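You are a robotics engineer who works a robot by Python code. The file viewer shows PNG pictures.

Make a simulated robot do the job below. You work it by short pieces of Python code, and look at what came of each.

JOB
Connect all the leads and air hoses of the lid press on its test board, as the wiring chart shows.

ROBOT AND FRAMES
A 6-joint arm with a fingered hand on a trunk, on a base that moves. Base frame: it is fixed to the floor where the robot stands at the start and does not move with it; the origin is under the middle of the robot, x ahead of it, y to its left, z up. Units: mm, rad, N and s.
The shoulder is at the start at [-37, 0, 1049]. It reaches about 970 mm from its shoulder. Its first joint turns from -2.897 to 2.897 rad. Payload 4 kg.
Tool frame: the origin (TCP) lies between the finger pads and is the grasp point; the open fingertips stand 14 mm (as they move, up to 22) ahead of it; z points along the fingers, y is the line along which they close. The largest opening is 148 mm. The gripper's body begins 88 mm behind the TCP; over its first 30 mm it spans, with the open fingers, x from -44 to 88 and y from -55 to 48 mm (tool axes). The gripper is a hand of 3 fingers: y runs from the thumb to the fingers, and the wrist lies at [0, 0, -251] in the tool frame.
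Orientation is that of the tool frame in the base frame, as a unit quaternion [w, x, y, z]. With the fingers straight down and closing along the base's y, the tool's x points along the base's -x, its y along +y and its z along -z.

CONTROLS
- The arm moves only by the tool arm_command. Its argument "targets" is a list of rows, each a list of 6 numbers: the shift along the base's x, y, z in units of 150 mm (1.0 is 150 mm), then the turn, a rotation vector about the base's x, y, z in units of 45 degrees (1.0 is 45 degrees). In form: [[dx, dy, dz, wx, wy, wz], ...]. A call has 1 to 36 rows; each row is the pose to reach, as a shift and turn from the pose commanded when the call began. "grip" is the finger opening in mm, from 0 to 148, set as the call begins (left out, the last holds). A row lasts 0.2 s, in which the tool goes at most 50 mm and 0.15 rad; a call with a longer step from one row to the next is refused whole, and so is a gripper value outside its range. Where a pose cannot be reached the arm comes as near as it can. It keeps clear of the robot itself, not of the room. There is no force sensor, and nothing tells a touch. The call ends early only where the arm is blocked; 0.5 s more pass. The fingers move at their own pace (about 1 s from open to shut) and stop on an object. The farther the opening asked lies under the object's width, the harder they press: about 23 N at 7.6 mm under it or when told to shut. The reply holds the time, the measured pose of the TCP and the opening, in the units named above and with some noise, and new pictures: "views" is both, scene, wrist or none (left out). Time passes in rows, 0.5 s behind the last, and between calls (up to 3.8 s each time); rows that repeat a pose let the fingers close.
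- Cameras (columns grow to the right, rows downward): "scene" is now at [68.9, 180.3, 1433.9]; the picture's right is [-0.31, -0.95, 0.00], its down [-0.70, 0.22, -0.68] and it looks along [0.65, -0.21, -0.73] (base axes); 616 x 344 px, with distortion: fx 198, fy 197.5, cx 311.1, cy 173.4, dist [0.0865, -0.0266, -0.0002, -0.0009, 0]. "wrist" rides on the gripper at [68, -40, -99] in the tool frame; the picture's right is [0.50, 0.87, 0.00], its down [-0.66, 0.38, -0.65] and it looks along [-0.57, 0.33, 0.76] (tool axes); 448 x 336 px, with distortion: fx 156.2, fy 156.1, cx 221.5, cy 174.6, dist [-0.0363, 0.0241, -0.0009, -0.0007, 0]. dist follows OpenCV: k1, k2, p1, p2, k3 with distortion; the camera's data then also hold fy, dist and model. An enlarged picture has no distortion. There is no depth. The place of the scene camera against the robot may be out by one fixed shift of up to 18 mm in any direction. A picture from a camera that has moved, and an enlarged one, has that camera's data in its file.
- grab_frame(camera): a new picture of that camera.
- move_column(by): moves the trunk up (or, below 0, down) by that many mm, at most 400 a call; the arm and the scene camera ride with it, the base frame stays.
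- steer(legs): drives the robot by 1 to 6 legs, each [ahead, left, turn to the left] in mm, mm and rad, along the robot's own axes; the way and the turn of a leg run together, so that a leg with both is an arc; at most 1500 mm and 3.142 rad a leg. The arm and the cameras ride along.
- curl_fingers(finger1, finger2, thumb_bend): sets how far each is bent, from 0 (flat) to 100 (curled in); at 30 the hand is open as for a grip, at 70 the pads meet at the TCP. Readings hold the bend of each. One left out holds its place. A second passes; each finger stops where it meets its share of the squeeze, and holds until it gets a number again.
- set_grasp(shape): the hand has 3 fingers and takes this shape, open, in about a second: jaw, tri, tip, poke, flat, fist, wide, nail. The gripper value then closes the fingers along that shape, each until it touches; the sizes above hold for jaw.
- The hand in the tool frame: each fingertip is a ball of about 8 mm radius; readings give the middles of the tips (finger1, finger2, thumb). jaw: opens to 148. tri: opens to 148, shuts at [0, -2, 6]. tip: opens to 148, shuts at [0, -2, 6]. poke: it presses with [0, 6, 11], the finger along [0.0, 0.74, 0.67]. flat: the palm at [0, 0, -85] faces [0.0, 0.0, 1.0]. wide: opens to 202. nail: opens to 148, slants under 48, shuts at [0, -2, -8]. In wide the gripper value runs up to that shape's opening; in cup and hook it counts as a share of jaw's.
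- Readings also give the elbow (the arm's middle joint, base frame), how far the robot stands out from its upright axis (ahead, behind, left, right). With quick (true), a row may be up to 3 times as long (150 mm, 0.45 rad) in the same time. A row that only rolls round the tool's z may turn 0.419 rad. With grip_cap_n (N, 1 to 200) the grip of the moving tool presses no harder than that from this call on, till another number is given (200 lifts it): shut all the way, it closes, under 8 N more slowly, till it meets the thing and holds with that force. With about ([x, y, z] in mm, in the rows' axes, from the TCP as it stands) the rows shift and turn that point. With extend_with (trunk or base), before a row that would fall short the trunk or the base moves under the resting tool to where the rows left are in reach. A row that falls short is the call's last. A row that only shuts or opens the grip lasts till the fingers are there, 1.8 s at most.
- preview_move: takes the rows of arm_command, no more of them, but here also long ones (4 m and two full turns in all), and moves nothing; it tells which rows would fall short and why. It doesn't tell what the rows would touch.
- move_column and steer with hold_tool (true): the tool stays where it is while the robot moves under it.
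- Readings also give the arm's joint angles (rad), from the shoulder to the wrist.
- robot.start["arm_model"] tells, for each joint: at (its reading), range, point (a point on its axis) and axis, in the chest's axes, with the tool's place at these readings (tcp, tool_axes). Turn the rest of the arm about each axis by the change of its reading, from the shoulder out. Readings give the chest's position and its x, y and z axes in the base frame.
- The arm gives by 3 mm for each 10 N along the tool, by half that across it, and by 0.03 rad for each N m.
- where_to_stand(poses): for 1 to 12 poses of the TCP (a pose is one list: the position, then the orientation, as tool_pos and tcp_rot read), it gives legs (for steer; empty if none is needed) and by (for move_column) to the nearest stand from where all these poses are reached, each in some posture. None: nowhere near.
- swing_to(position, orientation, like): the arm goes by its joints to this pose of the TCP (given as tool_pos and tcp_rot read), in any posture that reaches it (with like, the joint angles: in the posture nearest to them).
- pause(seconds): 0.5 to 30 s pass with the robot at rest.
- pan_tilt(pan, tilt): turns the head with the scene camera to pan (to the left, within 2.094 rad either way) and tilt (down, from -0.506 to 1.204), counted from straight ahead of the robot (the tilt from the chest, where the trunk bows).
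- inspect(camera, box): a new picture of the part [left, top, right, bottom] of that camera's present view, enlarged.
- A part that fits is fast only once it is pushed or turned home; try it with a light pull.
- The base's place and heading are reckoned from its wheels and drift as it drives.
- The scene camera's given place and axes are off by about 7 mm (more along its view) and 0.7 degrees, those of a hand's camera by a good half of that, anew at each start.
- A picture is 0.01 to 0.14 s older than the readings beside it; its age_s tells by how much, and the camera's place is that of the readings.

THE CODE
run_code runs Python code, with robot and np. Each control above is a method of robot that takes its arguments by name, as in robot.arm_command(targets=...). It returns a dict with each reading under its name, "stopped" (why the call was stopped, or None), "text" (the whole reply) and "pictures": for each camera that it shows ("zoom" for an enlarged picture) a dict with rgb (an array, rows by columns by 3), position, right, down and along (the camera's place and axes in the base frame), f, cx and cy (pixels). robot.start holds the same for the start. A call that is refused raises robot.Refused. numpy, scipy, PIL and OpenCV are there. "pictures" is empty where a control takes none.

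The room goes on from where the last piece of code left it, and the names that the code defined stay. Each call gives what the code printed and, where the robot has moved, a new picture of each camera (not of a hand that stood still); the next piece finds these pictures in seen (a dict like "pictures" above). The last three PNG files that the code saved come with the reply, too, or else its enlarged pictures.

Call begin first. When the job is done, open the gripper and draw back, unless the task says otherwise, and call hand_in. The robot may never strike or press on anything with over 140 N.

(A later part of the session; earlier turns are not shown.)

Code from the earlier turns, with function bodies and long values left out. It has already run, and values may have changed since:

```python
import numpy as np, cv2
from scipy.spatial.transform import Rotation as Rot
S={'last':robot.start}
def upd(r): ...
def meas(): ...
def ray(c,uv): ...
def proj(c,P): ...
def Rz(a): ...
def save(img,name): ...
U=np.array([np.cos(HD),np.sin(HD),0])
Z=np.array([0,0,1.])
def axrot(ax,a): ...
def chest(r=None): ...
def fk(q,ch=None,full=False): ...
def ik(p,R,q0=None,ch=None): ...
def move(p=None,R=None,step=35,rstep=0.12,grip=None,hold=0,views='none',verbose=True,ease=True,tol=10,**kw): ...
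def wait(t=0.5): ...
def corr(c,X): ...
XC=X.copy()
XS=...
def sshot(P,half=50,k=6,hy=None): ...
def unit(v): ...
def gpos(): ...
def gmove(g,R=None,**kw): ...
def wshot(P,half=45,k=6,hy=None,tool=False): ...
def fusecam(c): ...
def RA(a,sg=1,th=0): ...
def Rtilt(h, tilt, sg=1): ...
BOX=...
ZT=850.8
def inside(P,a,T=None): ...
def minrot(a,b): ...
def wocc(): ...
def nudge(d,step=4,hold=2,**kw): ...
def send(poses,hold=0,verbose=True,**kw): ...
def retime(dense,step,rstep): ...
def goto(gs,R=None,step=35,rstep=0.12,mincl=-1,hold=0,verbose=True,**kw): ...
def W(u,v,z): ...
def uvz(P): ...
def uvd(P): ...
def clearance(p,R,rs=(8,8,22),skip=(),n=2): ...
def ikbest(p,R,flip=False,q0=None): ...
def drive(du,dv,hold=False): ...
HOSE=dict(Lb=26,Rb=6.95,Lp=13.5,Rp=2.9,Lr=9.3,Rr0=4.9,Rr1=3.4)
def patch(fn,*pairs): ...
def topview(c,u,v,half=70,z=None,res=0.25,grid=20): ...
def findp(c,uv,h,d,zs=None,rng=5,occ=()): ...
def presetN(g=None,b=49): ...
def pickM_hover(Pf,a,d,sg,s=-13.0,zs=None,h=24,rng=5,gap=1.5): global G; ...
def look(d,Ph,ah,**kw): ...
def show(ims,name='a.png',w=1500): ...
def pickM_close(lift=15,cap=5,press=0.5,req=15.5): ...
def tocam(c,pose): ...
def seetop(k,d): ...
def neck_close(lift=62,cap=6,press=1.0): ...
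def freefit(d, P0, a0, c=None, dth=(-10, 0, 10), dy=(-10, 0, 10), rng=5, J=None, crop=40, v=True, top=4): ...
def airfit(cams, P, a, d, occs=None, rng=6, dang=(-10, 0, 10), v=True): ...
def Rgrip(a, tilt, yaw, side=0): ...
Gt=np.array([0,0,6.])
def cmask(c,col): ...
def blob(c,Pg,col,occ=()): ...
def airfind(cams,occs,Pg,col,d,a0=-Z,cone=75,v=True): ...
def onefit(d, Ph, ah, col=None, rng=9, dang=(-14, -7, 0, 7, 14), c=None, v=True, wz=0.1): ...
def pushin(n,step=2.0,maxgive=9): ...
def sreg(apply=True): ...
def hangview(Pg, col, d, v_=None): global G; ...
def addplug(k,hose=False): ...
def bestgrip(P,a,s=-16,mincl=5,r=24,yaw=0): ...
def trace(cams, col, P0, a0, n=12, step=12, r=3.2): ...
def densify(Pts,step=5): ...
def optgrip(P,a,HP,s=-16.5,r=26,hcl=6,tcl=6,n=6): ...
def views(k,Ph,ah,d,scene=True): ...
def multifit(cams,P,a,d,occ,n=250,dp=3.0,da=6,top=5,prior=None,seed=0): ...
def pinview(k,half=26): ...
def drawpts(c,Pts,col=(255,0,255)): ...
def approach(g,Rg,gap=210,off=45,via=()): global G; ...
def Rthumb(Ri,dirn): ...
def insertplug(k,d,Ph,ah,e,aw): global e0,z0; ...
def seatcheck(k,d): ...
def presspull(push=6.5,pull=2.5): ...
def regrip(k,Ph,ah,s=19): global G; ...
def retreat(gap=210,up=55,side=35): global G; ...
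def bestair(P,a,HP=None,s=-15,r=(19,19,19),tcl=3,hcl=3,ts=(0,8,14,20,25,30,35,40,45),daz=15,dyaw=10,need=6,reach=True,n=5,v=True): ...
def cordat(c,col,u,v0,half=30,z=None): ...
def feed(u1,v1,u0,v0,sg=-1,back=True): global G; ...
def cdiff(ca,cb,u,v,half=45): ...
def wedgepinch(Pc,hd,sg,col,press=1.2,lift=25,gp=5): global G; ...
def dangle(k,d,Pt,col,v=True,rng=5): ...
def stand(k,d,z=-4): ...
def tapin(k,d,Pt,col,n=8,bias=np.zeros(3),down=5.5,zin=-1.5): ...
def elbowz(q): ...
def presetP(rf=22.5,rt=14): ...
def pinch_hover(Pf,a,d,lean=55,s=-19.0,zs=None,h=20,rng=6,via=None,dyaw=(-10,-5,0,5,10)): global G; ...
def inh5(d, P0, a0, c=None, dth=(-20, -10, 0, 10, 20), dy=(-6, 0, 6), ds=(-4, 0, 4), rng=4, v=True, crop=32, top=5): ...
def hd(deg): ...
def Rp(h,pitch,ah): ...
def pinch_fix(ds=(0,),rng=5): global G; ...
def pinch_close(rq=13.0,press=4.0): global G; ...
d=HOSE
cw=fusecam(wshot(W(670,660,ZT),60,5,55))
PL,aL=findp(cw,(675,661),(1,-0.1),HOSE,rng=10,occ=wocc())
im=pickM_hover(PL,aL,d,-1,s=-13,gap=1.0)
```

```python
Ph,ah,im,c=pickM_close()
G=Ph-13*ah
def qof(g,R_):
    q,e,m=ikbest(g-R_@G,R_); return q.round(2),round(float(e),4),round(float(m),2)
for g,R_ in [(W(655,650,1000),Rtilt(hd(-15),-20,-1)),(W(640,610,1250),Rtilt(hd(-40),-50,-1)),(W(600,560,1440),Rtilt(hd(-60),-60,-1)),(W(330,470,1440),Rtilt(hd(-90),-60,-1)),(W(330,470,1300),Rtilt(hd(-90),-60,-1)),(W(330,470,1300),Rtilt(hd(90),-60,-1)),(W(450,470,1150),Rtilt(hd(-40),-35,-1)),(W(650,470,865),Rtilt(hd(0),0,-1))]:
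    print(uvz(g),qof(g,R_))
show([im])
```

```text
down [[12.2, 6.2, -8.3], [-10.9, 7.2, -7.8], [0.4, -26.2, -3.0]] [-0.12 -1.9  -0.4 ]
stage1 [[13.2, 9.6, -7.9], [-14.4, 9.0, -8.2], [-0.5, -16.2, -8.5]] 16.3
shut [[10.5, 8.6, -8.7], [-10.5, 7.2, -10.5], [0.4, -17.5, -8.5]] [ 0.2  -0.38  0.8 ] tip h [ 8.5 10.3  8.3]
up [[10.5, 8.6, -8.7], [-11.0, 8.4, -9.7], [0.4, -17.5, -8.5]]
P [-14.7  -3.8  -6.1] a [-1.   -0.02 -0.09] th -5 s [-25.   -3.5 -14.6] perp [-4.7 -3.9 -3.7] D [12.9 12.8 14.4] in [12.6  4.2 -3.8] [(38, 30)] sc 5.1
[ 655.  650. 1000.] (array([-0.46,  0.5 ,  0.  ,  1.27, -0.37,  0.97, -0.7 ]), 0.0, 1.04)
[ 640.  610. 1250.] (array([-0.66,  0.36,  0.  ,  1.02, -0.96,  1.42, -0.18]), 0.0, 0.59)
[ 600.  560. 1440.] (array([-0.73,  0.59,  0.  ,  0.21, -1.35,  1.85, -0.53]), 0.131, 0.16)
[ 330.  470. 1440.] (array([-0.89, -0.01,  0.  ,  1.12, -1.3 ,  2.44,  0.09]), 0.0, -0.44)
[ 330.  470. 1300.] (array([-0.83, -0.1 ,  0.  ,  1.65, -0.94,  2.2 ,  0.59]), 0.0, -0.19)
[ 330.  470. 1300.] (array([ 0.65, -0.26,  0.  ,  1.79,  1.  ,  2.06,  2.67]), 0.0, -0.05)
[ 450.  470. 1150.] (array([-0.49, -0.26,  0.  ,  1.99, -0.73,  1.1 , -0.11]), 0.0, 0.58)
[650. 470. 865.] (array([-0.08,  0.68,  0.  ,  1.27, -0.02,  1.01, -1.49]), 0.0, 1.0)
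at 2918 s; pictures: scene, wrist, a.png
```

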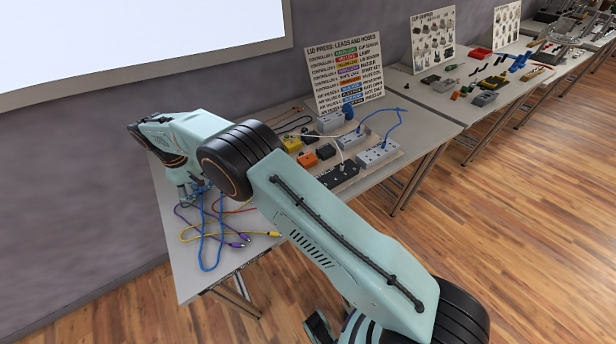

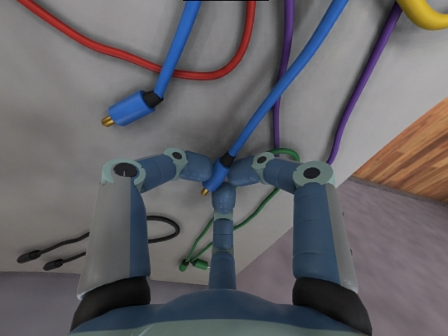

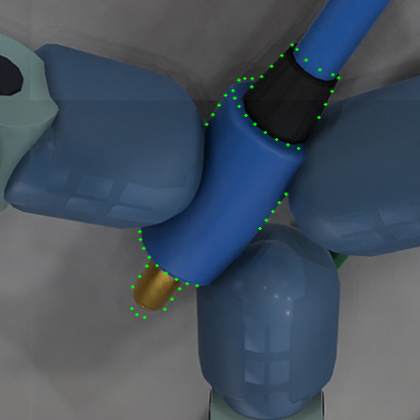

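```python
for g,h_,p_ in [(W(600,560,1440),-30,-80),(W(600,560,1440),-50,-88),(W(450,500,1440),-70,-88),(W(325,470,1440),-90,-88),(W(325,470,1440),-70,-88),(W(325,470,1300),-90,-88),(W(325,470,1300),-80,-80),(W(400,470,1220),-70,-60),(W(470,470,1130),-50,-35),(W(560,470,1000),-20,-15)]:
    print(uvz(g),h_,p_,qof(g,Rtilt(hd(h_),p_,-1)))
print(uvz(chest()[0]),uvz(seen['scene']['position']))
```

```text
[ 600.  560. 1440.] -30 -80 (array([-0.74,  0.04,  0.  ,  1.29, -1.47,  1.27, -0.17]), 0.0, 0.74)
[ 600.  560. 1440.] -50 -88 (array([-0.76,  0.28,  0.  ,  1.05, -1.66,  1.61, -0.11]), 0.0, 0.39)
[ 450.  500. 1440.] -70 -88 (array([-0.86,  0.07,  0.  ,  1.37, -1.67,  2.06,  0.  ]), 0.0, -0.06)
[ 325.  470. 1440.] -90 -88 (array([-0.91, -0.04,  0.  ,  1.51, -1.64,  2.47,  0.07]), 0.0, -0.46)
[ 325.  470. 1440.] -70 -88 (array([-1.1 , -0.2 ,  0.  ,  1.71, -1.66,  2.31,  0.07]), 0.0, -0.3)
[ 325.  470. 1300.] -90 -88 (array([-0.86, -0.  ,  0.  ,  1.87, -1.21,  2.36,  0.65]), 0.0, -0.35)
[ 325.  470. 1300.] -80 -80 (array([-0.95, -0.1 ,  0.  ,  1.9 , -1.2 ,  2.24,  0.59]), 0.0, -0.23)
[ 400.  470. 1220.] -70 -60 (array([-0.78, -0.11,  0.  ,  1.88, -1.05,  1.78,  0.53]), 0.0, 0.23)
[ 470.  470. 1130.] -50 -35 (array([-0.48, -0.13,  0.  ,  1.91, -0.75,  1.16,  0.06]), 0.0, 0.65)
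[ 560.  470. 1000.] -20 -15 (array([-0.16,  0.17,  0.  ,  1.78, -0.21,  0.8 , -0.94]), 0.0, 0.79)
[  -1.54  429.94 1052.4 ] [ 119.92  585.79 1430.2 ]
at 2918 s; pictures: none, as the robot has not moved
```

```python
for back in (70,100,130):
    print('back',back)
    for z_ in (1430,1300):
        for h_,p_ in [(-40,-88),(-50,-88),(-60,-88),(-45,-75),(45,-88),(55,-88)]:
            q,e,m=qof(W(335+back,470,z_),Rtilt(hd(h_),p_,-1))
            if e<2e-3 and m>0: print('  ',z_,h_,p_,q,m)
    print('  lay',[ (u_,qof(W(u_+back,470,860),RA(U,-1))[1:]) for u_ in (620,650,680)])
```

```text
back 70
   1430 -50 -88 [-1.   -0.29  0.    1.81 -1.67  1.87  0.07] 0.14
   1430 -60 -88 [-0.95 -0.18  0.    1.7  -1.65  1.99  0.08] 0.02
   1430 -45 -75 [-1.03 -0.32  0.    1.69 -1.48  1.81 -0.06] 0.2
   1300 -50 -88 [-0.93 -0.24  0.    2.14 -1.57  1.82  0.46] 0.19
   1300 -60 -88 [-0.89 -0.13  0.    2.03 -1.5   1.94  0.48] 0.07
   1300 -45 -75 [-0.95 -0.34  0.    2.07 -1.42  1.68  0.31] 0.32
   1300 45 -88 [ 0.71 -0.49  0.    2.34  1.68  1.53  2.74] 0.23
   1300 55 -88 [ 0.71 -0.37  0.    2.24  1.6   1.69  2.7 ] 0.3
  lay [(620, (0.0, 0.88)), (650, (0.0, 0.75)), (680, (0.0002, 0.18))]
back 100
   1430 -40 -88 [-0.94 -0.35  0.    1.86 -1.68  1.63  0.05] 0.37
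   1430 -50 -88 [-0.92 -0.24  0.    1.76 -1.67  1.78  0.07] 0.22
   1430 -60 -88 [-0.88 -0.13  0.    1.64 -1.65  1.92  0.07] 0.09
   1430 -45 -75 [-0.93 -0.28  0.    1.63 -1.47  1.71 -0.07] 0.29
   1300 -40 -88 [-0.87 -0.3   0.    2.2  -1.67  1.6   0.44] 0.37
   1300 -50 -88 [-0.86 -0.19  0.    2.09 -1.6   1.75  0.45] 0.26
   1300 -60 -88 [-0.83 -0.08  0.    1.96 -1.53  1.87  0.46] 0.13
   1300 -45 -75 [-0.86 -0.29  0.    2.02 -1.43  1.6   0.29] 0.41
   1300 45 -88 [ 0.62 -0.42  0.    2.28  1.7   1.45  2.72] 0.29
   1300 55 -88 [ 0.64 -0.31  0.    2.18  1.63  1.62  2.7 ] 0.31
  lay [(620, (0.0, 0.75)), (650, (0.0002, 0.18)), (680, (0.0934, 0.18))]
back 130
   1430 -40 -88 [-0.85 -0.3   0.    1.81 -1.67  1.54  0.06] 0.46
   1430 -50 -88 [-0.84 -0.19  0.    1.7  -1.66  1.71  0.06] 0.3
   1430 -60 -88 [-0.81 -0.07  0.    1.57 -1.65  1.85  0.06] 0.15
   1430 -45 -75 [-0.85 -0.23  0.    1.58 -1.45  1.63 -0.09] 0.37
   1300 -40 -88 [-0.79 -0.25  0.    2.14 -1.69  1.53  0.44] 0.43
   1300 -50 -88 [-0.79 -0.14  0.    2.02 -1.62  1.68  0.44] 0.33
   1300 -60 -88 [-0.77 -0.03  0.    1.89 -1.55  1.82  0.44] 0.19
   1300 -45 -75 [-0.79 -0.23  0.    1.96 -1.44  1.53  0.28] 0.48
   1300 45 -88 [ 0.55 -0.36  0.    2.21  1.73  1.38  2.7 ] 0.3
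   1300 55 -88 [ 0.58 -0.24  0.    2.11  1.64  1.56  2.7 ] 0.31
  lay [(620, (0.0002, 0.18)), (650, (0.0934, 0.18)), (680, (0.1865, 0.18))]
at 2918 s; pictures: none, as the robot has not moved
```

```python
def pathposes(way,n=6):
    # way: list of (g,R) for the point G
    g0,R0_=gpos(),S['R']; out=[]
    for g,R_ in way:
        rv=Rot.from_matrix(R_@R0_.T).as_rotvec(); m=max(2,int(max(np.linalg.norm(g-g0)/40,np.linalg.norm(rv)/0.15)))
        for s in np.linspace(0,1,m+1)[1:]:
            Rs=Rot.from_rotvec(rv*s).as_matrix()@R0_; out.append((g0+(g-g0)*s-Rs@G,Rs))
        g0,R0_=g,R_
    return out
def checkway(way,pre=True,v=True):
    ps=pathposes(way); q=np.array(S['last']['joint angles']); worst=9; j2=9; T=np.array(S['last']['fingertips']); rs=np.hypot(T[:,0],T[:,1]); cl=(999,)
    for p_,R_ in ps:
        qn,e,m=ik(p_,R_,q); assert e<2e-3 and m>0.01 and np.abs(qn-q).max()<0.7,('path fails',uvz(p_),qn,e,m); q=qn; worst=min(worst,m); j2=min(j2,q[1]); cl=min(cl,clearance(p_,R_,rs,n=1)[0])
    txt=''
    if pre:
        idx=np.unique(np.linspace(0,len(ps)-1,min(len(ps),16)).astype(int)); rows=[]
        for i in idx: rows.append([float(x) for x in np.r_[(ps[i][0]-S['p'])/150,Rot.from_matrix(ps[i][1]@S['R'].T).as_rotvec()/(np.pi/4)]])
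        try: txt=robot.preview_move(targets=rows)['text']
        except Exception as ex: txt='refused '+str(ex)
    if v: print('way margin %.2f j2min %.2f'%(worst,j2),cl,'q',q.round(2),'|',txt[:300].replace('\n',' '))
    return ps,cl,txt
way=[(W(655,650,960),Rtilt(hd(-10),-10,-1)),(W(650,620,1150),Rtilt(hd(10),-45,-1)),(W(640,590,1300),Rtilt(hd(30),-70,-1)),(W(600,540,1430),Rtilt(hd(50),-88,-1)),(W(425,470,1430),Rtilt(hd(65),-88,-1))]
ps,cl,txt=checkway(way)
```

```text
Traceback (most recent call last):
  File "code395", line 23, in <module>
    ps,cl,txt=checkway(way)
              ~~~~~~~~^^^^^
  File "code395", line 13, in checkway
    qn,e,m=ik(p_,R_,q); assert e<2e-3 and m>0.01 and np.abs(qn-q).max()<0.7,('path fails',uvz(p_),qn,e,m); q=qn; worst=min(worst,m); j2=min(j2,q[1]); cl=min(cl,clearance(p_,R_,rs,n=1)[0])
                               ^^^^^^^^^^^^^^^^^^^^^^^^^^^^^^^^^^^^^^^^^^^^
AssertionError: ('path fails', array([ 645.18,  604.81, 1246.19]), array([-0.24, -0.06,  0.  ,  1.71,  0.51,  0.29, -2.16]), np.float64(1.27473687125395e-15), np.float64(0.8372988386438811))
at 2918 s; pictures: none, as the robot has not moved
```

```python
def jway(gs,R,q1=None,n=20):
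    # G along the waypoints, the turn follows the joints
    q0=np.array(S['last']['joint angles']); 
    if q1 is None: q1,e,m=ikbest(gs[-1]-R@G,R); assert e<2e-3,('unreachable',e)
    gs=[gpos()]+list(gs); L=np.r_[0,np.cumsum([np.linalg.norm(b-a)+1e-6 for a,b in zip(gs[:-1],gs[1:])])]; dR0=Rot.from_matrix(S['R']@fk(q0)[1].T).as_rotvec(); way=[]
    for s in np.unique(np.r_[np.linspace(0,1,n+1)[1:],L[1:]/L[-1]]):
        way.append((np.array([np.interp(s*L[-1],L,[x[i] for x in gs]) for i in range(3)]),Rot.from_rotvec(dR0*(1-s)).as_matrix()@fk(q0+(q1-q0)*s)[1]))
    way[-1]=(gs[-1],R); return way
for dl in (-55,55):
    R_=Rtilt(hd(45),-85,-1)@Rz(np.radians(dl)); print(dl,qof(W(600,540,1430),R_), qof(W(425,470,1430),Rz(np.radians(18))@R_))
    try:
        way=jway([W(655,650,960),W(650,620,1150),W(600,540,1430)],R_)+[(W(425,470,1430),Rz(np.radians(18))@R_)]
        ps,cl,txt=checkway(way); print([round(float((R@ah)[2]),2) for g,R in way])
    except AssertionError as ex: print(ex)
```

```text
-55 (array([ 0.19, -0.13,  0.  ,  1.55,  1.52,  0.98,  2.21]), 0.0, 0.79) (array([ 0.7 ,  1.18,  0.  , -1.32, -1.35,  4.74,  0.59]), 0.0, -2.73)
way margin 0.21 j2min -0.28 (28.0, 'table', 'f3') q [ 0.7  -0.28  0.    1.74  1.59  1.8   2.13] | would fall short: row 12, 16 (row 12: the arm is stretched; short by 36.0 mm and 4.887 rad; the last pose is in reach with the trunk moved by -50.0 mm; with extend_with the robot looks for a place from which the rows are in reach) fingertips at the last pose, as now bent (base frame): [[532.0, 343.0
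[0.06, 0.0, -0.07, -0.08, -0.15, -0.24, -0.34, -0.42, -0.49, -0.54, -0.55, -0.56, -0.55, -0.51, -0.44, -0.34, -0.21, -0.06, 0.1, 0.27, 0.44, 0.59, 0.59]
55 (array([ 0.18, -0.13,  0.  ,  1.54,  1.51,  0.97, -2.13]), 0.0, 0.87) (array([-5.58, -0.28,  0.  ,  1.73, -1.55,  4.48,  0.93]), 0.0, -2.72)
way margin 0.21 j2min -0.28 (28.0, 'table', 'f3') q [ 0.7  -0.28  0.    1.73  1.59  1.8  -2.22] | would fall short: row 16 (row 16: the arm would meet the robot's body; short by 68.0 mm and 0.122 rad; the last pose is in reach with the trunk moved by -50.0 mm; with extend_with the robot looks for a place from which the rows are in reach) fingertips at the last pose, as now bent (base frame): [[5
[0.07, 0.06, 0.06, 0.06, 0.07, 0.08, 0.09, 0.11, 0.14, 0.17, 0.2, 0.2, 0.24, 0.28, 0.32, 0.36, 0.4, 0.44, 0.47, 0.51, 0.54, 0.56, 0.56]
at 2918 s; pictures: scene, wrist
```

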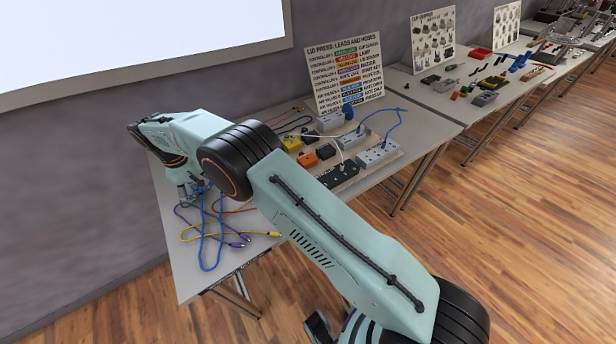

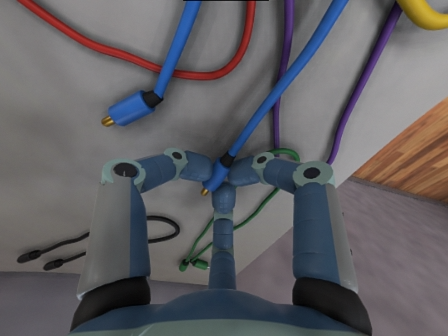

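```python
def flyway(way,step=30,rstep=0.13,hold=2,pre=True,mincl=3,**kw):
    ps,cl,txt=checkway(way,pre); assert cl[0]>=mincl,('clearance',cl); assert 'would fall short' not in txt,txt
    return send(retime([(S['p'],S['R'])]+ps,step,rstep),hold=hold,**kw)
R_=Rtilt(hd(45),-85,-1)@Rz(np.radians(55))
way=jway([W(655,650,960),W(645,620,1150),W(625,600,1430)],R_)
flyway(way,step=25)
wait(1.0)
cs=corr(robot.grab_frame(camera='scene')['pictures']['scene'],XS)
r1=robot.pan_tilt(pan=2.09,tilt=0.9)['pictures']['scene']['rgb']; r2=robot.pan_tilt(pan=-2.09,tilt=0.9)['pictures']['scene']['rgb']; r=upd(robot.pan_tilt(pan=-0.6,tilt=0.85))
save(np.hstack([r1,r2]),'a.png'); print(r['fingertips'])
```

```text
way margin 0.82 j2min -0.08 (27.6, 'table', 'f3') q [-0.   -0.08  0.    1.47  1.45  0.79 -2.1 ] | every row is in reach fingertips at the last pose, as now bent (base frame): [[748.0, 436.0, 1433.0], [757.0, 423.0, 1446.0], [759.0, 417.0, 1418.0]]
at [ 625.  600. 1430.] err [ 0.11 -1.24  1.16] grip 15.0 q [ 0.   -0.07  0.    1.46  1.44  0.8  -2.09]
[[7.5, 7.9, -8.6], [-11.3, 7.3, -9.5], [0.4, -17.5, -8.5]]
at 2935 s; pictures: scene, wrist, a.png
```

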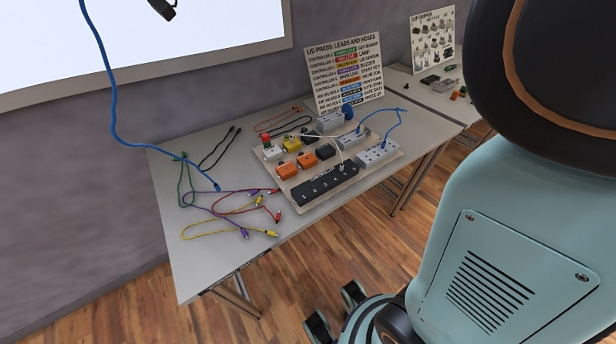

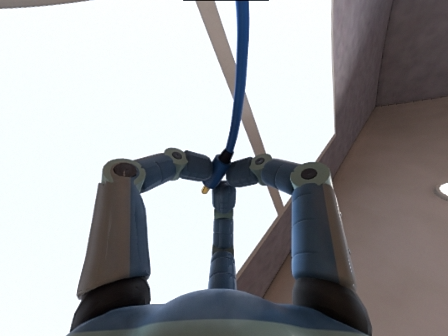

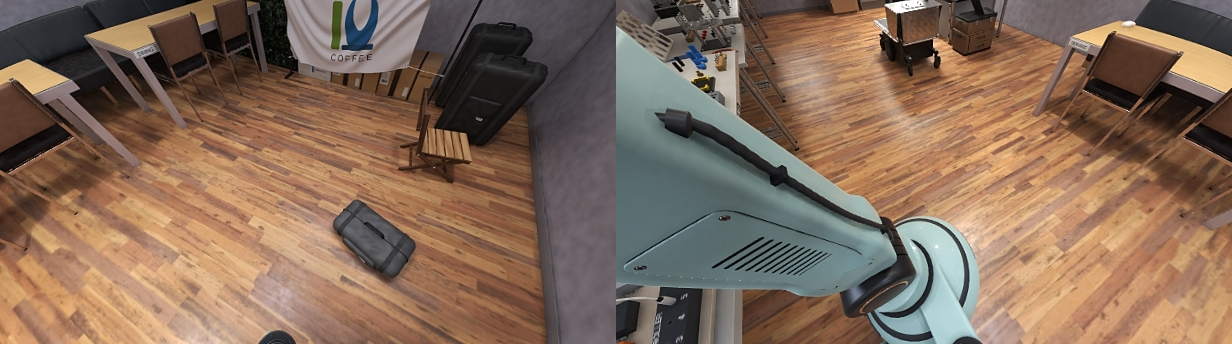

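```python
R_=S['R']
flyway([(W(590,560,1450),R_),(W(535,475,1450),Rz(np.radians(5))@R_)],step=20)
drive(-205,0); wait(1.5)
cs=corr(robot.grab_frame(camera='scene')['pictures']['scene'],XS)
c=sshot(W(330,475,900),60,5,45)
uvp=proj(c,np.array([W(330,475,900),W(355,475,851),W(355,400,851),W(355,550,851)])); im=c['rgb'].copy()
for q in uvp: cv2.circle(im,(int(q[0]),int(q[1])),3,(255,0,255),-1)
show([im]); print(uvz(gpos()),S['last']['fingertips'])
```

```text
way margin 0.65 j2min -0.18 (462.6, 'Pc5', 'cam') q [ 0.48 -0.18  0.    1.55  1.56  1.35 -2.12] | every row is in reach fingertips at the last pose, as now bent (base frame): [[629.0, 336.0, 1454.0], [639.0, 324.0, 1465.0], [641.0, 319.0, 1438.0]]
at [ 535.  475. 1450.] err [-1.22 -0.45 -0.84] grip 13.5 q [ 0.49 -0.18  0.    1.56  1.56  1.36 -2.13]
None ['robot x, y, heading: [-29.9, 456.4, -0.261]']
chest [-212.66  430.21 1053.8 ] tool [ 323.69  481.49 1451.5 ]
[ 322.17  475.8  1450.76] [[8.0, 7.3, -8.8], [-10.1, 7.8, -9.0], [0.4, -17.5, -8.5]]
at 2946 s; pictures: scene, wrist, a.png
```

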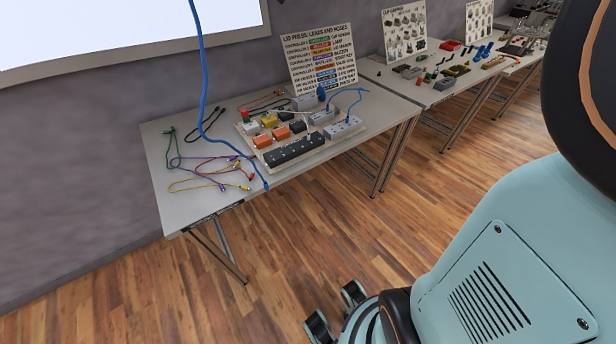

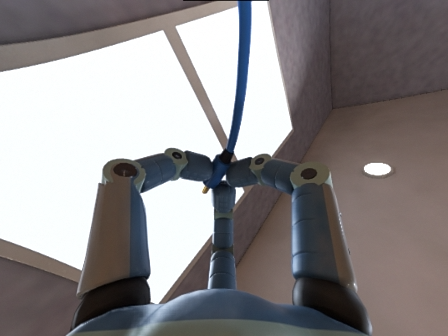

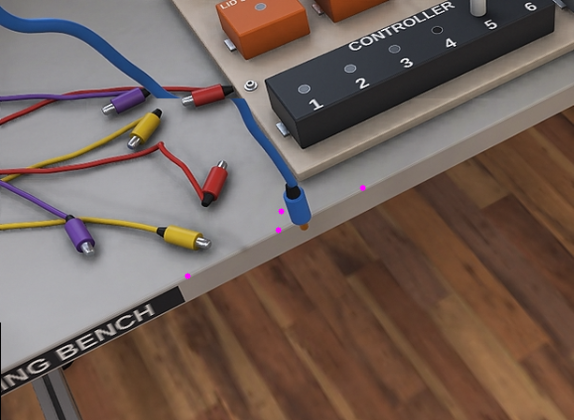

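```python
R_=S['R']
flyway([(W(318,475,1380),R_),(W(322,475,1260),R_)],step=20)
drive(135,0)
Rl=RA(U,-1); print(qof(W(640,470,862),Rl))
way=jway([W(500,472,1130),W(590,470,980),W(640,470,872)],Rl)
flyway(way,step=18)
sreg()
c=sshot(W(440,475,800),85,4,65)
Ph,ah,im=look(d,Ph,ah)
show([c['rgb'],im])
```

```text
way margin 0.31 j2min -0.21 (320.7, 'ctrl', 'f3') q [ 0.44 -0.12  0.    2.05  1.69  1.33 -2.69] | every row is in reach fingertips at the last pose, as now bent (base frame): [[423.0, 389.0, 1263.0], [434.0, 377.0, 1274.0], [436.0, 372.0, 1247.0]]
at [ 322.  475. 1260.] err [ 0.56 -3.97 -1.64] grip 14.0 q [ 0.45 -0.12  0.    2.04  1.69  1.34 -2.69]
None ['robot x, y, heading: [99.8, 424.0, -0.254]']
chest [ -74.33  429.64 1054.3 ] tool [ 462.81  479.47 1260.1 ]
(array([-0.07,  0.9 ,  0.  ,  0.85, -0.01,  1.21, -1.5 ]), 0.0, 0.79)
way margin 0.33 j2min -0.09 (7.7, 'lamp', 'f3') q [-0.07  0.89  0.    0.84 -0.01  1.23 -1.5 ] | every row is in reach fingertips at the last pose, as now bent (base frame): [[733.0, 310.0, 877.0], [752.0, 305.0, 876.0], [735.0, 284.0, 875.0]]
at [640. 470. 872.] err [-0.22 -0.5  -1.69] grip 6.0 q [-0.07  0.88  0.    0.85 -0.01  1.23 -1.5 ]
sreg 6 [-0.21  1.51] rot 3.6 res [0.7 0.2 0.1 1.  0.6 0.5]
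P [-16.5  -7.2  -3.7] a [-0.97 -0.21  0.13] th 8 s [-26.  -11.6 -15.9] perp [-2.7 -4.9 -3.3] D [ 6.3 11.4  7.5] in [-0.1 -3.   3.9] [(9, 8)] sc 0.4
   tips [[7.1, 3.8, -9.7], [-8.1, 5.3, -9.8], [-0.2, -10.4, -9.3]]
at 2964 s; pictures: scene, wrist, a.png
```

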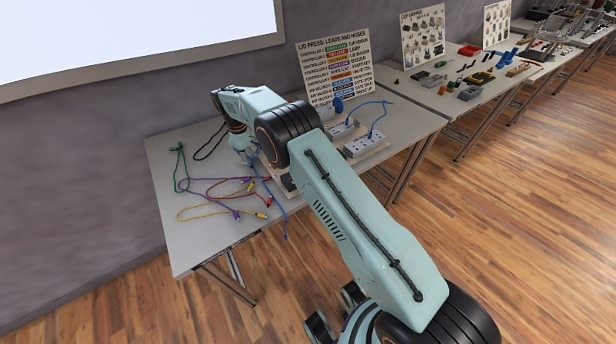

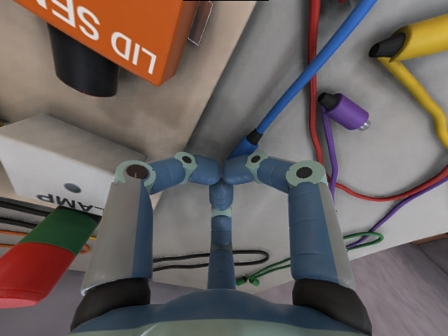

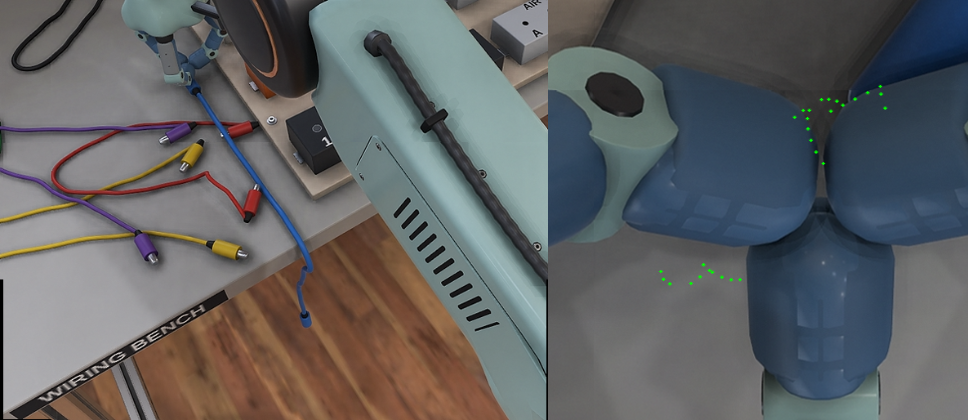

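```python
G=np.zeros(3); nudge([0,0,25],step=8,hold=0); goto([W(620,490,950),W(520,480,990)],verbose=False)
upd(robot.set_grasp(shape='jaw')); move(grip=37,hold=2,verbose=False,grip_cap_n=200)
cs=sshot(W(350,470,640),45,6,40)
b=blob(cs,W(350,470,620),'blue'); o,dr=ray(cs,b[0]); t=(350-uvz(o)[0])/uvd(dr)[0]; Pg=o+t*dr; print(uvz(Pg),b)
P=Pg-13*Z; HP=[P+[0,0,35],W(352,470,845),W(360,470,856),W(400,470,856)]
g,out=optgrip(P,-Z,HP,n=6)
show([cs['rgb']])
```

```text
[350.   491.5  698.23] (array([264.84, 222.16]), np.float64(5.42579362785775))
0 th 64 (np.int64(20), -105, 14.5, (7.5, 'table', 'body'), -128) [ 0.41 -0.15 -0.9 ] [-0.32  0.64  0.    2.42 -2.49  0.56  0.94]
1 th 64 (np.int64(20), -120, 6.0, (11.8, 'table', 'body'), -113) [ 0.41 -0.15 -0.9 ] [-0.32  0.64  0.    2.42 -2.49  0.56  0.68]
2 th 64 (np.int64(20), 0, 6.0, (11.8, 'table', 'body'), 127) [ 0.41 -0.15 -0.9 ] [-0.32  0.64  0.    2.42 -2.49  0.56  2.77]
at 2972 s; pictures: scene, wrist, a.png
```

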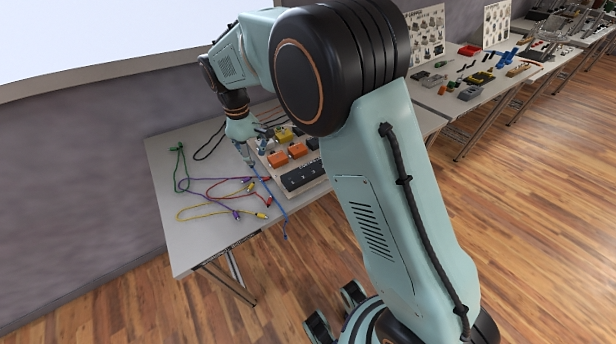

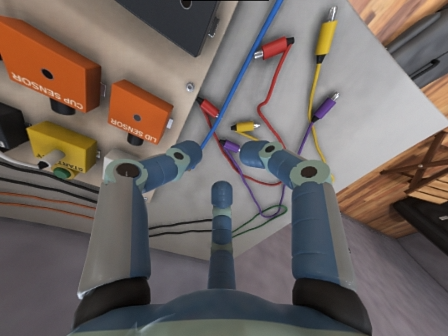

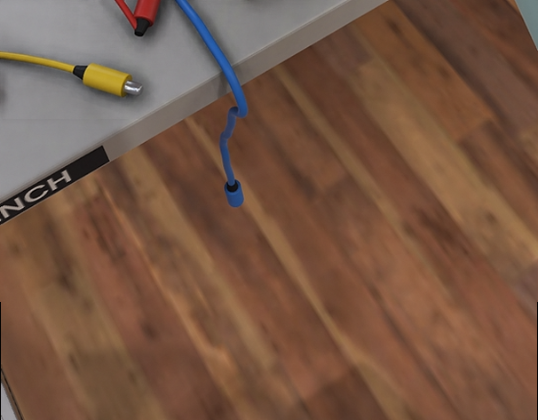

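```python
drive(-90,0); sreg()
G=Gt.copy()
Rv=out[0][-1]; 
gv=W(300,450,690); print(qof(gv,Rv))
way=jway([W(300,470,970),W(285,450,850),gv],Rv)
flyway(way,step=35)
Pg=W(360,485,670)
P,a,im,c1,o1,cs1=hangview(Pg,'blue',d)
show([im,c1['rgb']])
```

```text
None ['robot x, y, heading: [16.8, 441.6, -0.249]']
chest [-161.03  429.95 1052.7 ] tool [432.54 479.53 990.7 ]
sreg 4 [-1.01  0.15] rot 5.6 res [0.3 0.  0.1 0.3]
(array([-0.17,  0.67,  0.  ,  2.34, -2.61,  0.5 ,  0.91]), 0.0, 0.23)
way margin 0.14 j2min 0.20 (32.7, 'table', 'f2') q [-0.17  0.67  0.    2.34 -2.61  0.5   0.91] | every row is in reach fingertips at the last pose, as now bent (base frame): [[383.0, 374.0, 677.0], [426.0, 379.0, 693.0], [405.0, 338.0, 696.0]]
at [300. 450. 690.] err [ 1.74 -1.51 -1.19] grip 37.8 q [-0.16  0.68  0.    2.33 -2.63  0.5   0.92]
blobs [4.3, 2.2] [449.14 473.32 553.78] [20.11, 20.11]
air [440.57 475.02 547.43] [-0.25 -0.1  -0.96] pitch 75 [1.94, 1.94] [(49, 27), (38, 14)]
at 2979 s; pictures: scene, wrist, a.png
```

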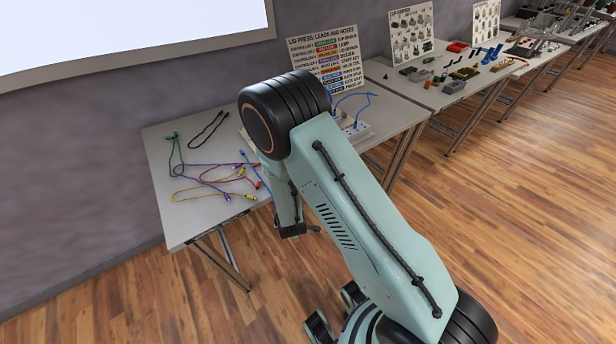

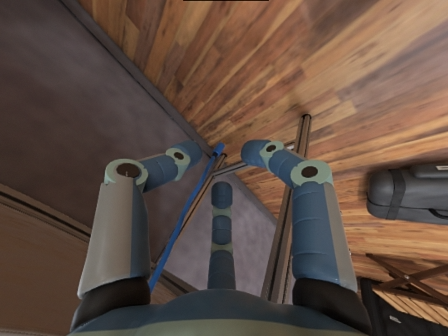

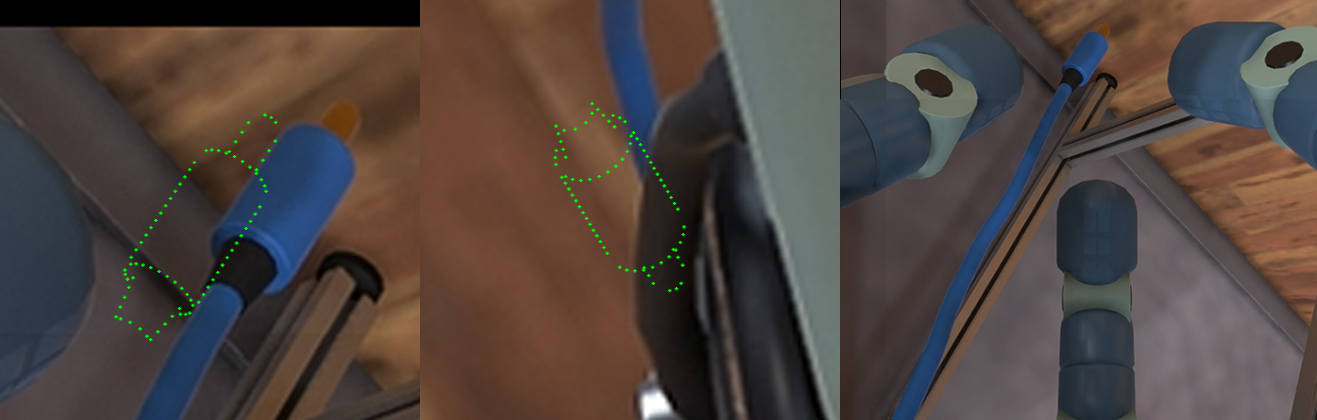

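```python
P,a,im=airfind([c1,cs],[o1,()],W(390,475,620),'blue',d)
cw=fusecam(corr(robot.grab_frame(camera='wrist')['pictures']['wrist'],XC))
cw2=fusecam(wshot(P-100*a,130,2,130))
HP=trace([cw2,cs],'blue',P-36*a,-a,n=16,step=14)
g,out=optgrip(P,a,HP)
show([im])
```

```text
blobs [5.3, 5.5] [407.29 475.32 571.31] [0.73, 0.73]
air [410.21 475.44 560.06] [ 0.01 -0.   -1.  ] pitch 89 [0.28, 0.28] [(76, 60), (62, 35)]
[408. 475. 610.] 3.7 | [407. 476. 624.] 3.4 | [404. 477. 638.] 3.0 | [401. 477. 651.] 4.0 | [399. 477. 665.] 4.8 | [399. 477. 679.] 4.2 | [394. 478. 692.] 0.2 | [388. 477. 705.] -2.7 | [382. 473. 717.] -3.7 | [374. 472. 728.] -3.5 | [367. 471. 740.] -3.1 | [364. 472. 754.] -3.2 | [368. 476. 766.] 0.4 | [364. 477. 780.] 0.2 | [361. 470. 792.] -2.8 | [358. 471. 806.] -3.1 | 
0 th 55 (np.int64(40), -75, 14.4, (9.7, 'table', 'wrist'), -142) [ 0.45 -0.37 -0.81] [-0.3   1.09  0.    1.76 -1.99  0.61  0.82]
1 th 55 (np.int64(320), -165, 14.4, (9.4, 'table', 'wrist'), -161) [ 0.45  0.37 -0.81] [0.1  1.07 0.   1.82 2.26 0.59 1.15]
2 th 55 (np.int64(20), -90, 13.5, (32.5, 'table', 'wrist'), -153) [ 0.55 -0.2  -0.81] [-0.22  1.07  0.    1.88 -2.53  0.63  1.08]
3 th 55 (np.int64(20), -105, 12.9, (32.5, 'table', 'wrist'), -138) [ 0.55 -0.2  -0.81] [-0.22  1.07  0.    1.88 -2.53  0.63  0.82]
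4 th 55 (np.int64(40), -60, 12.1, (9.7, 'table', 'wrist'), -157) [ 0.45 -0.37 -0.81] [-0.3   1.09  0.    1.76 -1.99  0.61  1.08]
5 th 55 (np.int64(320), -180, 12.1, (9.4, 'table', 'wrist'), -146) [ 0.45  0.37 -0.81] [0.1  1.07 0.   1.82 2.26 0.59 0.89]
at 2979 s; pictures: a.png
```

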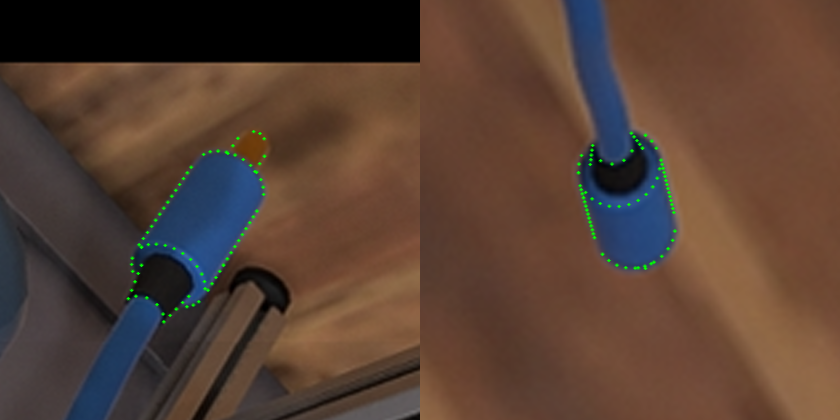

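```python
def forearm(p,R):
    cp,cR=chest(); sh=cp+cR@np.array([30,0,0]); w=p-251*R[:,2]; L=np.linalg.norm(w-sh); e=(w-sh)/L; x=(370**2-348**2+L*L)/(2*L); up=unit(cR[:,2]-e*(e@cR[:,2]))
    el=sh+x*e+np.sqrt(max(0,370**2-x*x))*up; Q=np.array([uvz(w+(el-w)*t) for t in np.linspace(0,1,15)]); b=BOX['table']
    dd=np.maximum(0,np.maximum(np.array([b[0],b[2],b[5]])-Q,Q-np.array([b[1],b[3],b[4]]))); return el,float(np.linalg.norm(dd,axis=1).min()-60)
print(forearm(*meas()),S['last']['elbow'])
patch(optgrip,("if cl[0]<tcl: continue","if cl[0]<tcl or forearm(p,R_)[1]<tcl: continue"),("(0,6,10,14,18,22,26,30,35)","(0,6,10,14,18,22,26,30,33,36,40)"))
g,out=optgrip(P,a,HP,s=-15.5,hcl=2,tcl=8)
for x in out: print(forearm(g-x[-1]@Gt,x[-1])[1])
```

```text
(array([ 278.7 ,  417.64, 1266.33]), 110.18846471177764) [286.4, 416.2, 1264.6]
0 th 60 (np.int64(20), -105, 4.1, (11.9, 'table', 'wrist'), -139) [ 0.48 -0.17 -0.86] [-0.2   1.05  0.    1.85 -2.49  0.5   0.78]
1 th 60 (np.int64(20), -90, 4.1, (11.9, 'table', 'wrist'), -154) [ 0.48 -0.17 -0.86] [-0.2   1.05  0.    1.85 -2.49  0.5   1.04]
2 th 60 (np.int64(20), -75, 4.1, (11.9, 'table', 'wrist'), -169) [ 0.48 -0.17 -0.86] [-0.2   1.05  0.    1.85 -2.49  0.5   1.3 ]
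3 th 60 (np.int64(20), 15, 4.1, (11.9, 'table', 'wrist'), 101) [ 0.48 -0.17 -0.86] [-0.2   1.05  0.    1.85 -2.49  0.5   2.87]
4 th 60 (np.int64(20), 135, 3.5, (11.9, 'table', 'wrist'), -19) [ 0.48 -0.17 -0.86] [-0.2   1.05  0.    1.85 -2.49  0.5  -1.32]
9.94465659791355
9.94465659791355
9.94465659791355
9.94465659791355
9.94465659791355
at 2979 s; pictures: none, as the robot has not moved
```

```python
Rg=out[1][-1]
approach(g,Rg,gap=206,off=45)
pm,Rm=meas(); Ph=Rm.T@(P-pm); ah=Rm.T@a; print(Ph.round(1),ah.round(2))
Ph,ah,im=onefit(d,Ph,ah)
show([im])
```

```text
[ 6.8  2.6 19.8] [0.46 0.19 0.87]
one [ 3.6 -0.6 22.9] [0.49 0.2  0.85] th 58 at tips: s -19.8 [-6.1 -4.6] [(81, 70)] sc 7.7
at 2986 s; pictures: scene, wrist, a.png
```

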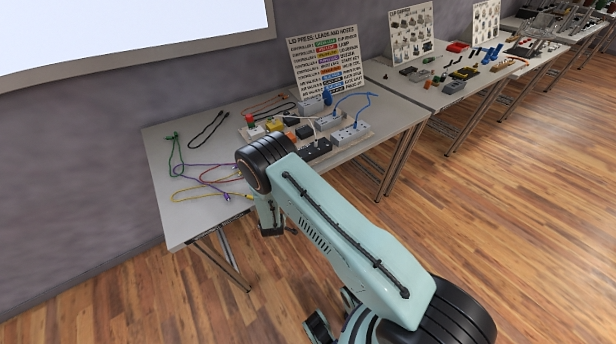

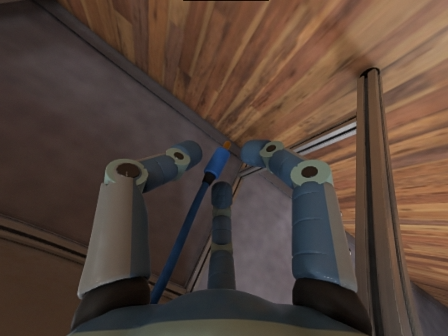

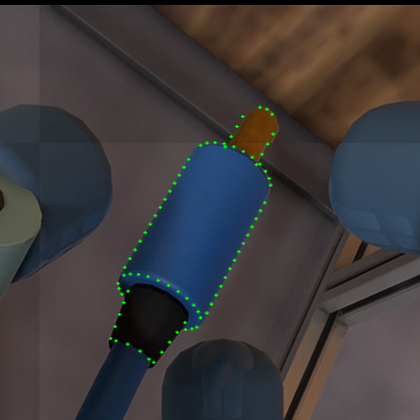

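```python
def centre(Ph,ah,s=-15.5,k=0.85):
    e=(Ph+s*ah-Gt)*k; gmove(gpos()+S['R']@e,step=3,hold=3,verbose=False); return Ph-e
Ph=centre(Ph,ah)
Ph,ah,im=onefit(d,Ph,ah,rng=5,dang=(-7,0,7))
r=move(grip=22,hold=3,verbose=False,grip_cap_n=200); r=move(grip=5,hold=6,verbose=False); print(r['fingertips'])
Ph2,ah2,im2=onefit(d,Gt+15.5*ah,ah,rng=6,wz=0.3)
print(inside(Ph2,ah2))
show([im,im2])
```

```text
one [ 2.4 -2.1 21.8] [0.54 0.18 0.82] th 55 at tips: s -19.3 [-8.  -5.6] [(74, 63)] sc 7.4
[[4.7, 2.2, 2.2], [-7.8, 7.2, 3.1], [-0.3, -16.1, 5.3]]
one [-0.4 -0.7 24.3] [0.43 0.15 0.89] th 63 at tips: s -20.5 [-9.2 -3.8] [(32, 28)] sc 4.4
[11.16 11.76 -5.06]
at 2995 s; pictures: scene, wrist, a.png
```

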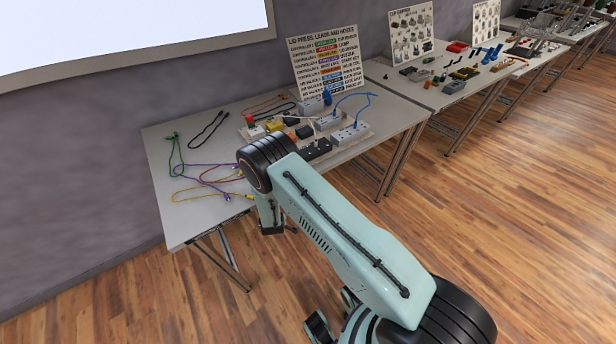

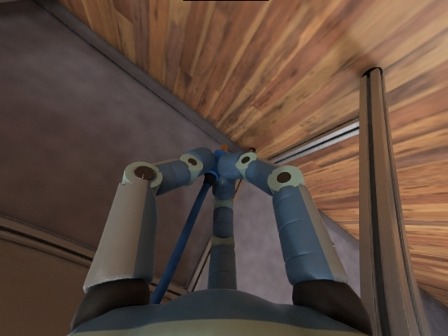

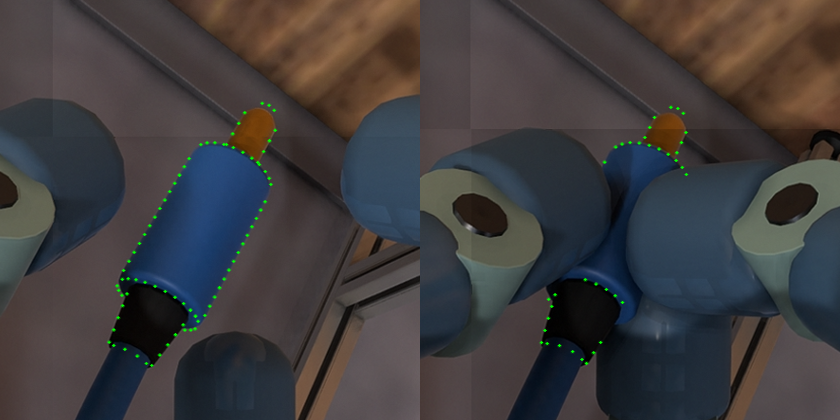

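```python
move(grip=37,hold=3,verbose=False)
def tiltfrom(gap,deg):
    gd=S['R']@np.array([np.cos(np.radians(gap)),np.sin(np.radians(gap)),0]); z=S['R'][:,2]
    gmove(gpos(),minrot(z,unit(z+np.tan(np.radians(deg))*gd))@S['R'],step=5,rstep=0.04,hold=6,verbose=False)
tiltfrom(206,6); wait(1)
pm,Rm=meas(); Ph=Rm.T@(P-pm); ah=Rm.T@a; print(Ph.round(1),ah.round(2))
Ph,ah,im=onefit(d,Gt+15.5*ah+[-2,-2,2],ah)
print(forearm(*meas())[1])
show([im,corr(robot.grab_frame(camera='wrist')['pictures']['wrist'],XC)['rgb']])
```

```text
[12.9  5.7 16. ] [0.54 0.23 0.81]
one [10.4  7.8 20. ] [0.57 0.21 0.79] th 53 at tips: s -17.7 [0.3 4. ] [(66, 58)] sc 6.9
24.89606340683963
at 3001 s; pictures: scene, wrist, a.png
```

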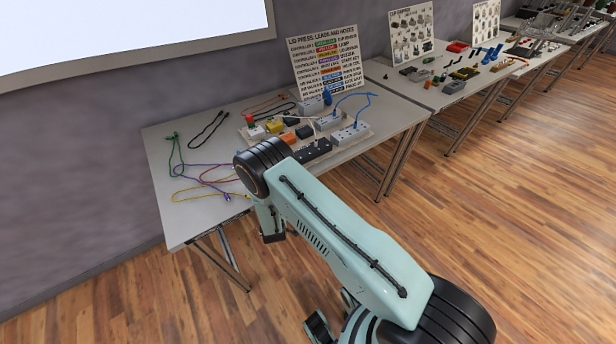

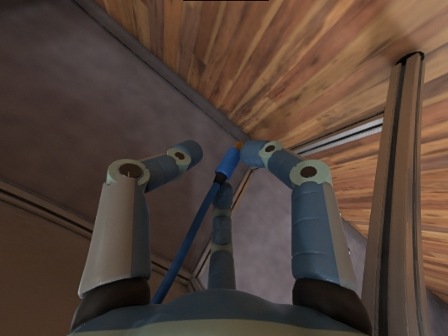

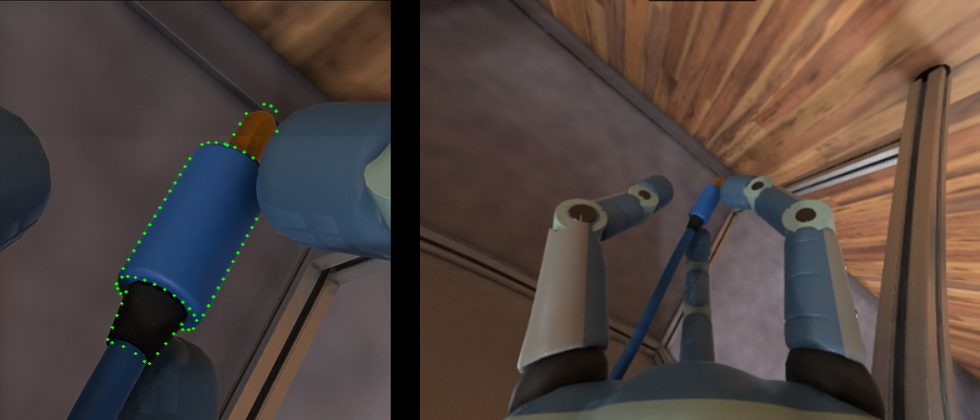

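```python
gmove(gpos()+S['R']@np.array([0,2,1.5]),step=3,hold=2,verbose=False)
r=move(grip=5,hold=7,verbose=False); print(r['fingertips'])
Ph2,ah2,im2=onefit(d,Gt+16*unit(ah+[0,0,0.2]),unit(ah+[0,0,0.2]),rng=6,wz=0.3)
print(inside(Ph2,ah2))
wait(1.5)
Ph,ah,im3=onefit(d,Ph2,ah2,rng=4,wz=0.3); print(inside(Ph,ah),S['last']['fingertips'])
show([im2,im3])
```

```text
[[10.5, 5.9, 3.9], [-11.5, 7.3, 4.6], [0.1, -10.3, 3.3]]
one [ 2.7  3.3 18.1] [0.33 0.08 0.94] th 70 at tips: s -12.8 [-1.6  2.3] [(12, 10)] sc 2.6
[4.53 8.54 4.59]
one [-0.2  5.  23.4] [0.4  0.1  0.91] th 66 at tips: s -19.0 [-7.8  3.1] [(17, 15)] sc 3.4
[ 4.16 13.95  0.06] [[10.5, 5.9, 3.9], [-11.5, 7.3, 4.6], [0.1, -10.3, 3.3]]
at 3006 s; pictures: scene, wrist, a.png
```

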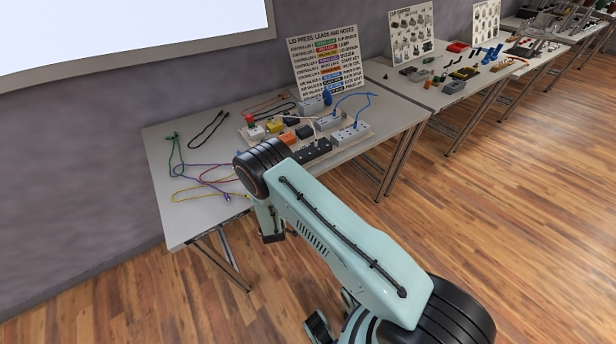

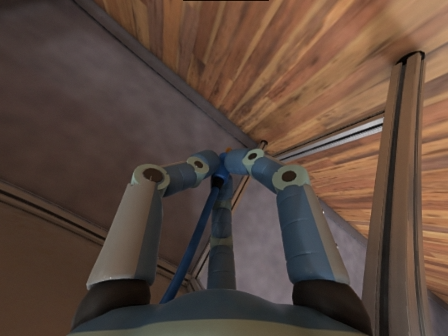

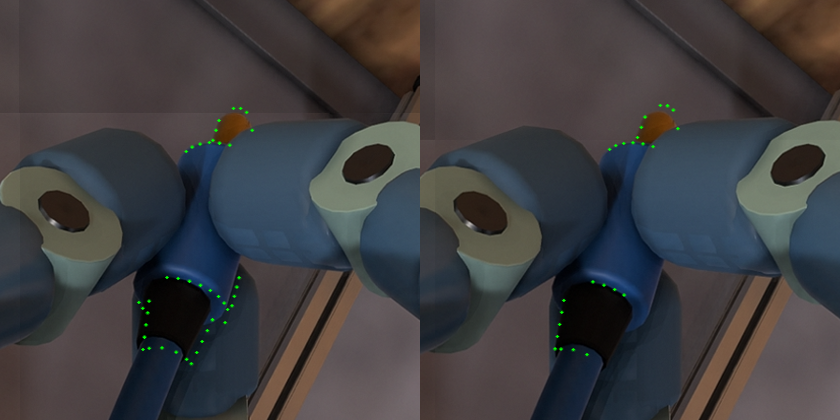

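```python
G=Gt.copy(); R_=S['R']
flyway([(W(340,475,590),R_),(W(305,470,700),R_),(W(315,470,900),R_)],step=30)
def Rg_(head,tilt,gap,gdir=180):
    # tool z tilted outward along head; the gap points gdir degrees from head (180: back and down)
    h=hd(head); R0_=np.array([h,np.cross(-Z,h),-Z]).T@Rz(np.radians(-gdir-gap))
    return axrot(np.cross(h,Z),np.radians(tilt))@R0_
Rt_=Rg_(0,0,206); print(uvd(Rt_@[np.cos(np.radians(206)),np.sin(np.radians(206)),0]),uvd(Rg_(0,60,206)[:,2]))
for g_,h_,t_ in [(W(480,470,1200),10,40),(W(600,470,1400),25,70),(W(335,450,1430),55,80),(W(335,450,1430),65,85),(W(325,300,1420),20,70),(W(325,130,1400),0,65),(W(325,130,1250),-10,40),(W(325,120,1050),-20,15),(W(439,109,940),0,0)]:
    print(uvz(g_),h_,t_,qof(g_,Rg_(h_,t_,206)))
```

```text
way margin 0.10 j2min 0.08 (22.2, 'table', 'f2') q [-0.32  0.08  0.    2.44 -1.78  0.43  0.35] | every row is in reach fingertips at the last pose, as now bent (base frame): [[417.0, 387.0, 893.0], [435.0, 386.0, 904.0], [421.0, 371.0, 903.0]]
at [315. 470. 900.] err [-1.2   1.7  -2.11] grip 12.5 q [-0.32  0.08  0.    2.44 -1.78  0.43  0.36]
[-1.  0.  0.] [ 0.87  0.   -0.5 ]
[ 480.  470. 1200.] 10 40 (array([-0.03, -0.01,  0.  ,  1.55,  0.14,  0.73,  0.89]), 0.0, 1.01)
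[ 600.  470. 1400.] 25 70 (array([0.14, 0.24, 0.  , 0.93, 0.82, 0.81, 0.29]), 0.0, 0.89)
[ 335.  450. 1430.] 55 80 (array([ 0.66, -0.18,  0.  ,  1.56,  1.51,  1.63, -0.42]), 0.0, 0.38)
[ 335.  450. 1430.] 65 85 (array([ 0.65, -0.06,  0.  ,  1.49,  1.59,  1.78, -0.47]), 0.0, 0.23)
[ 325.  300. 1420.] 20 70 (array([ 0.98, -0.28,  0.  ,  1.6 ,  1.33,  1.38, -0.22]), 0.0, 0.63)
[ 325.  130. 1400.] 0 65 (array([ 1.14, -0.09,  0.  ,  1.43,  1.2 ,  1.24, -0.1 ]), 0.0, 0.77)
[ 325.  130. 1250.] -10 40 (array([ 0.89, -0.08,  0.  ,  1.56,  0.65,  1.05,  0.25]), 0.0, 0.96)
[ 325.  120. 1050.] -20 15 (array([0.69, 0.18, 0.  , 1.63, 0.25, 0.96, 0.67]), 0.0, 0.93)
[439. 109. 940.] 0 0 (array([0.54, 0.72, 0.  , 0.98, 0.1 , 1.29, 0.55]), 0.0, 0.72)
at 3010 s; pictures: scene, wrist
```

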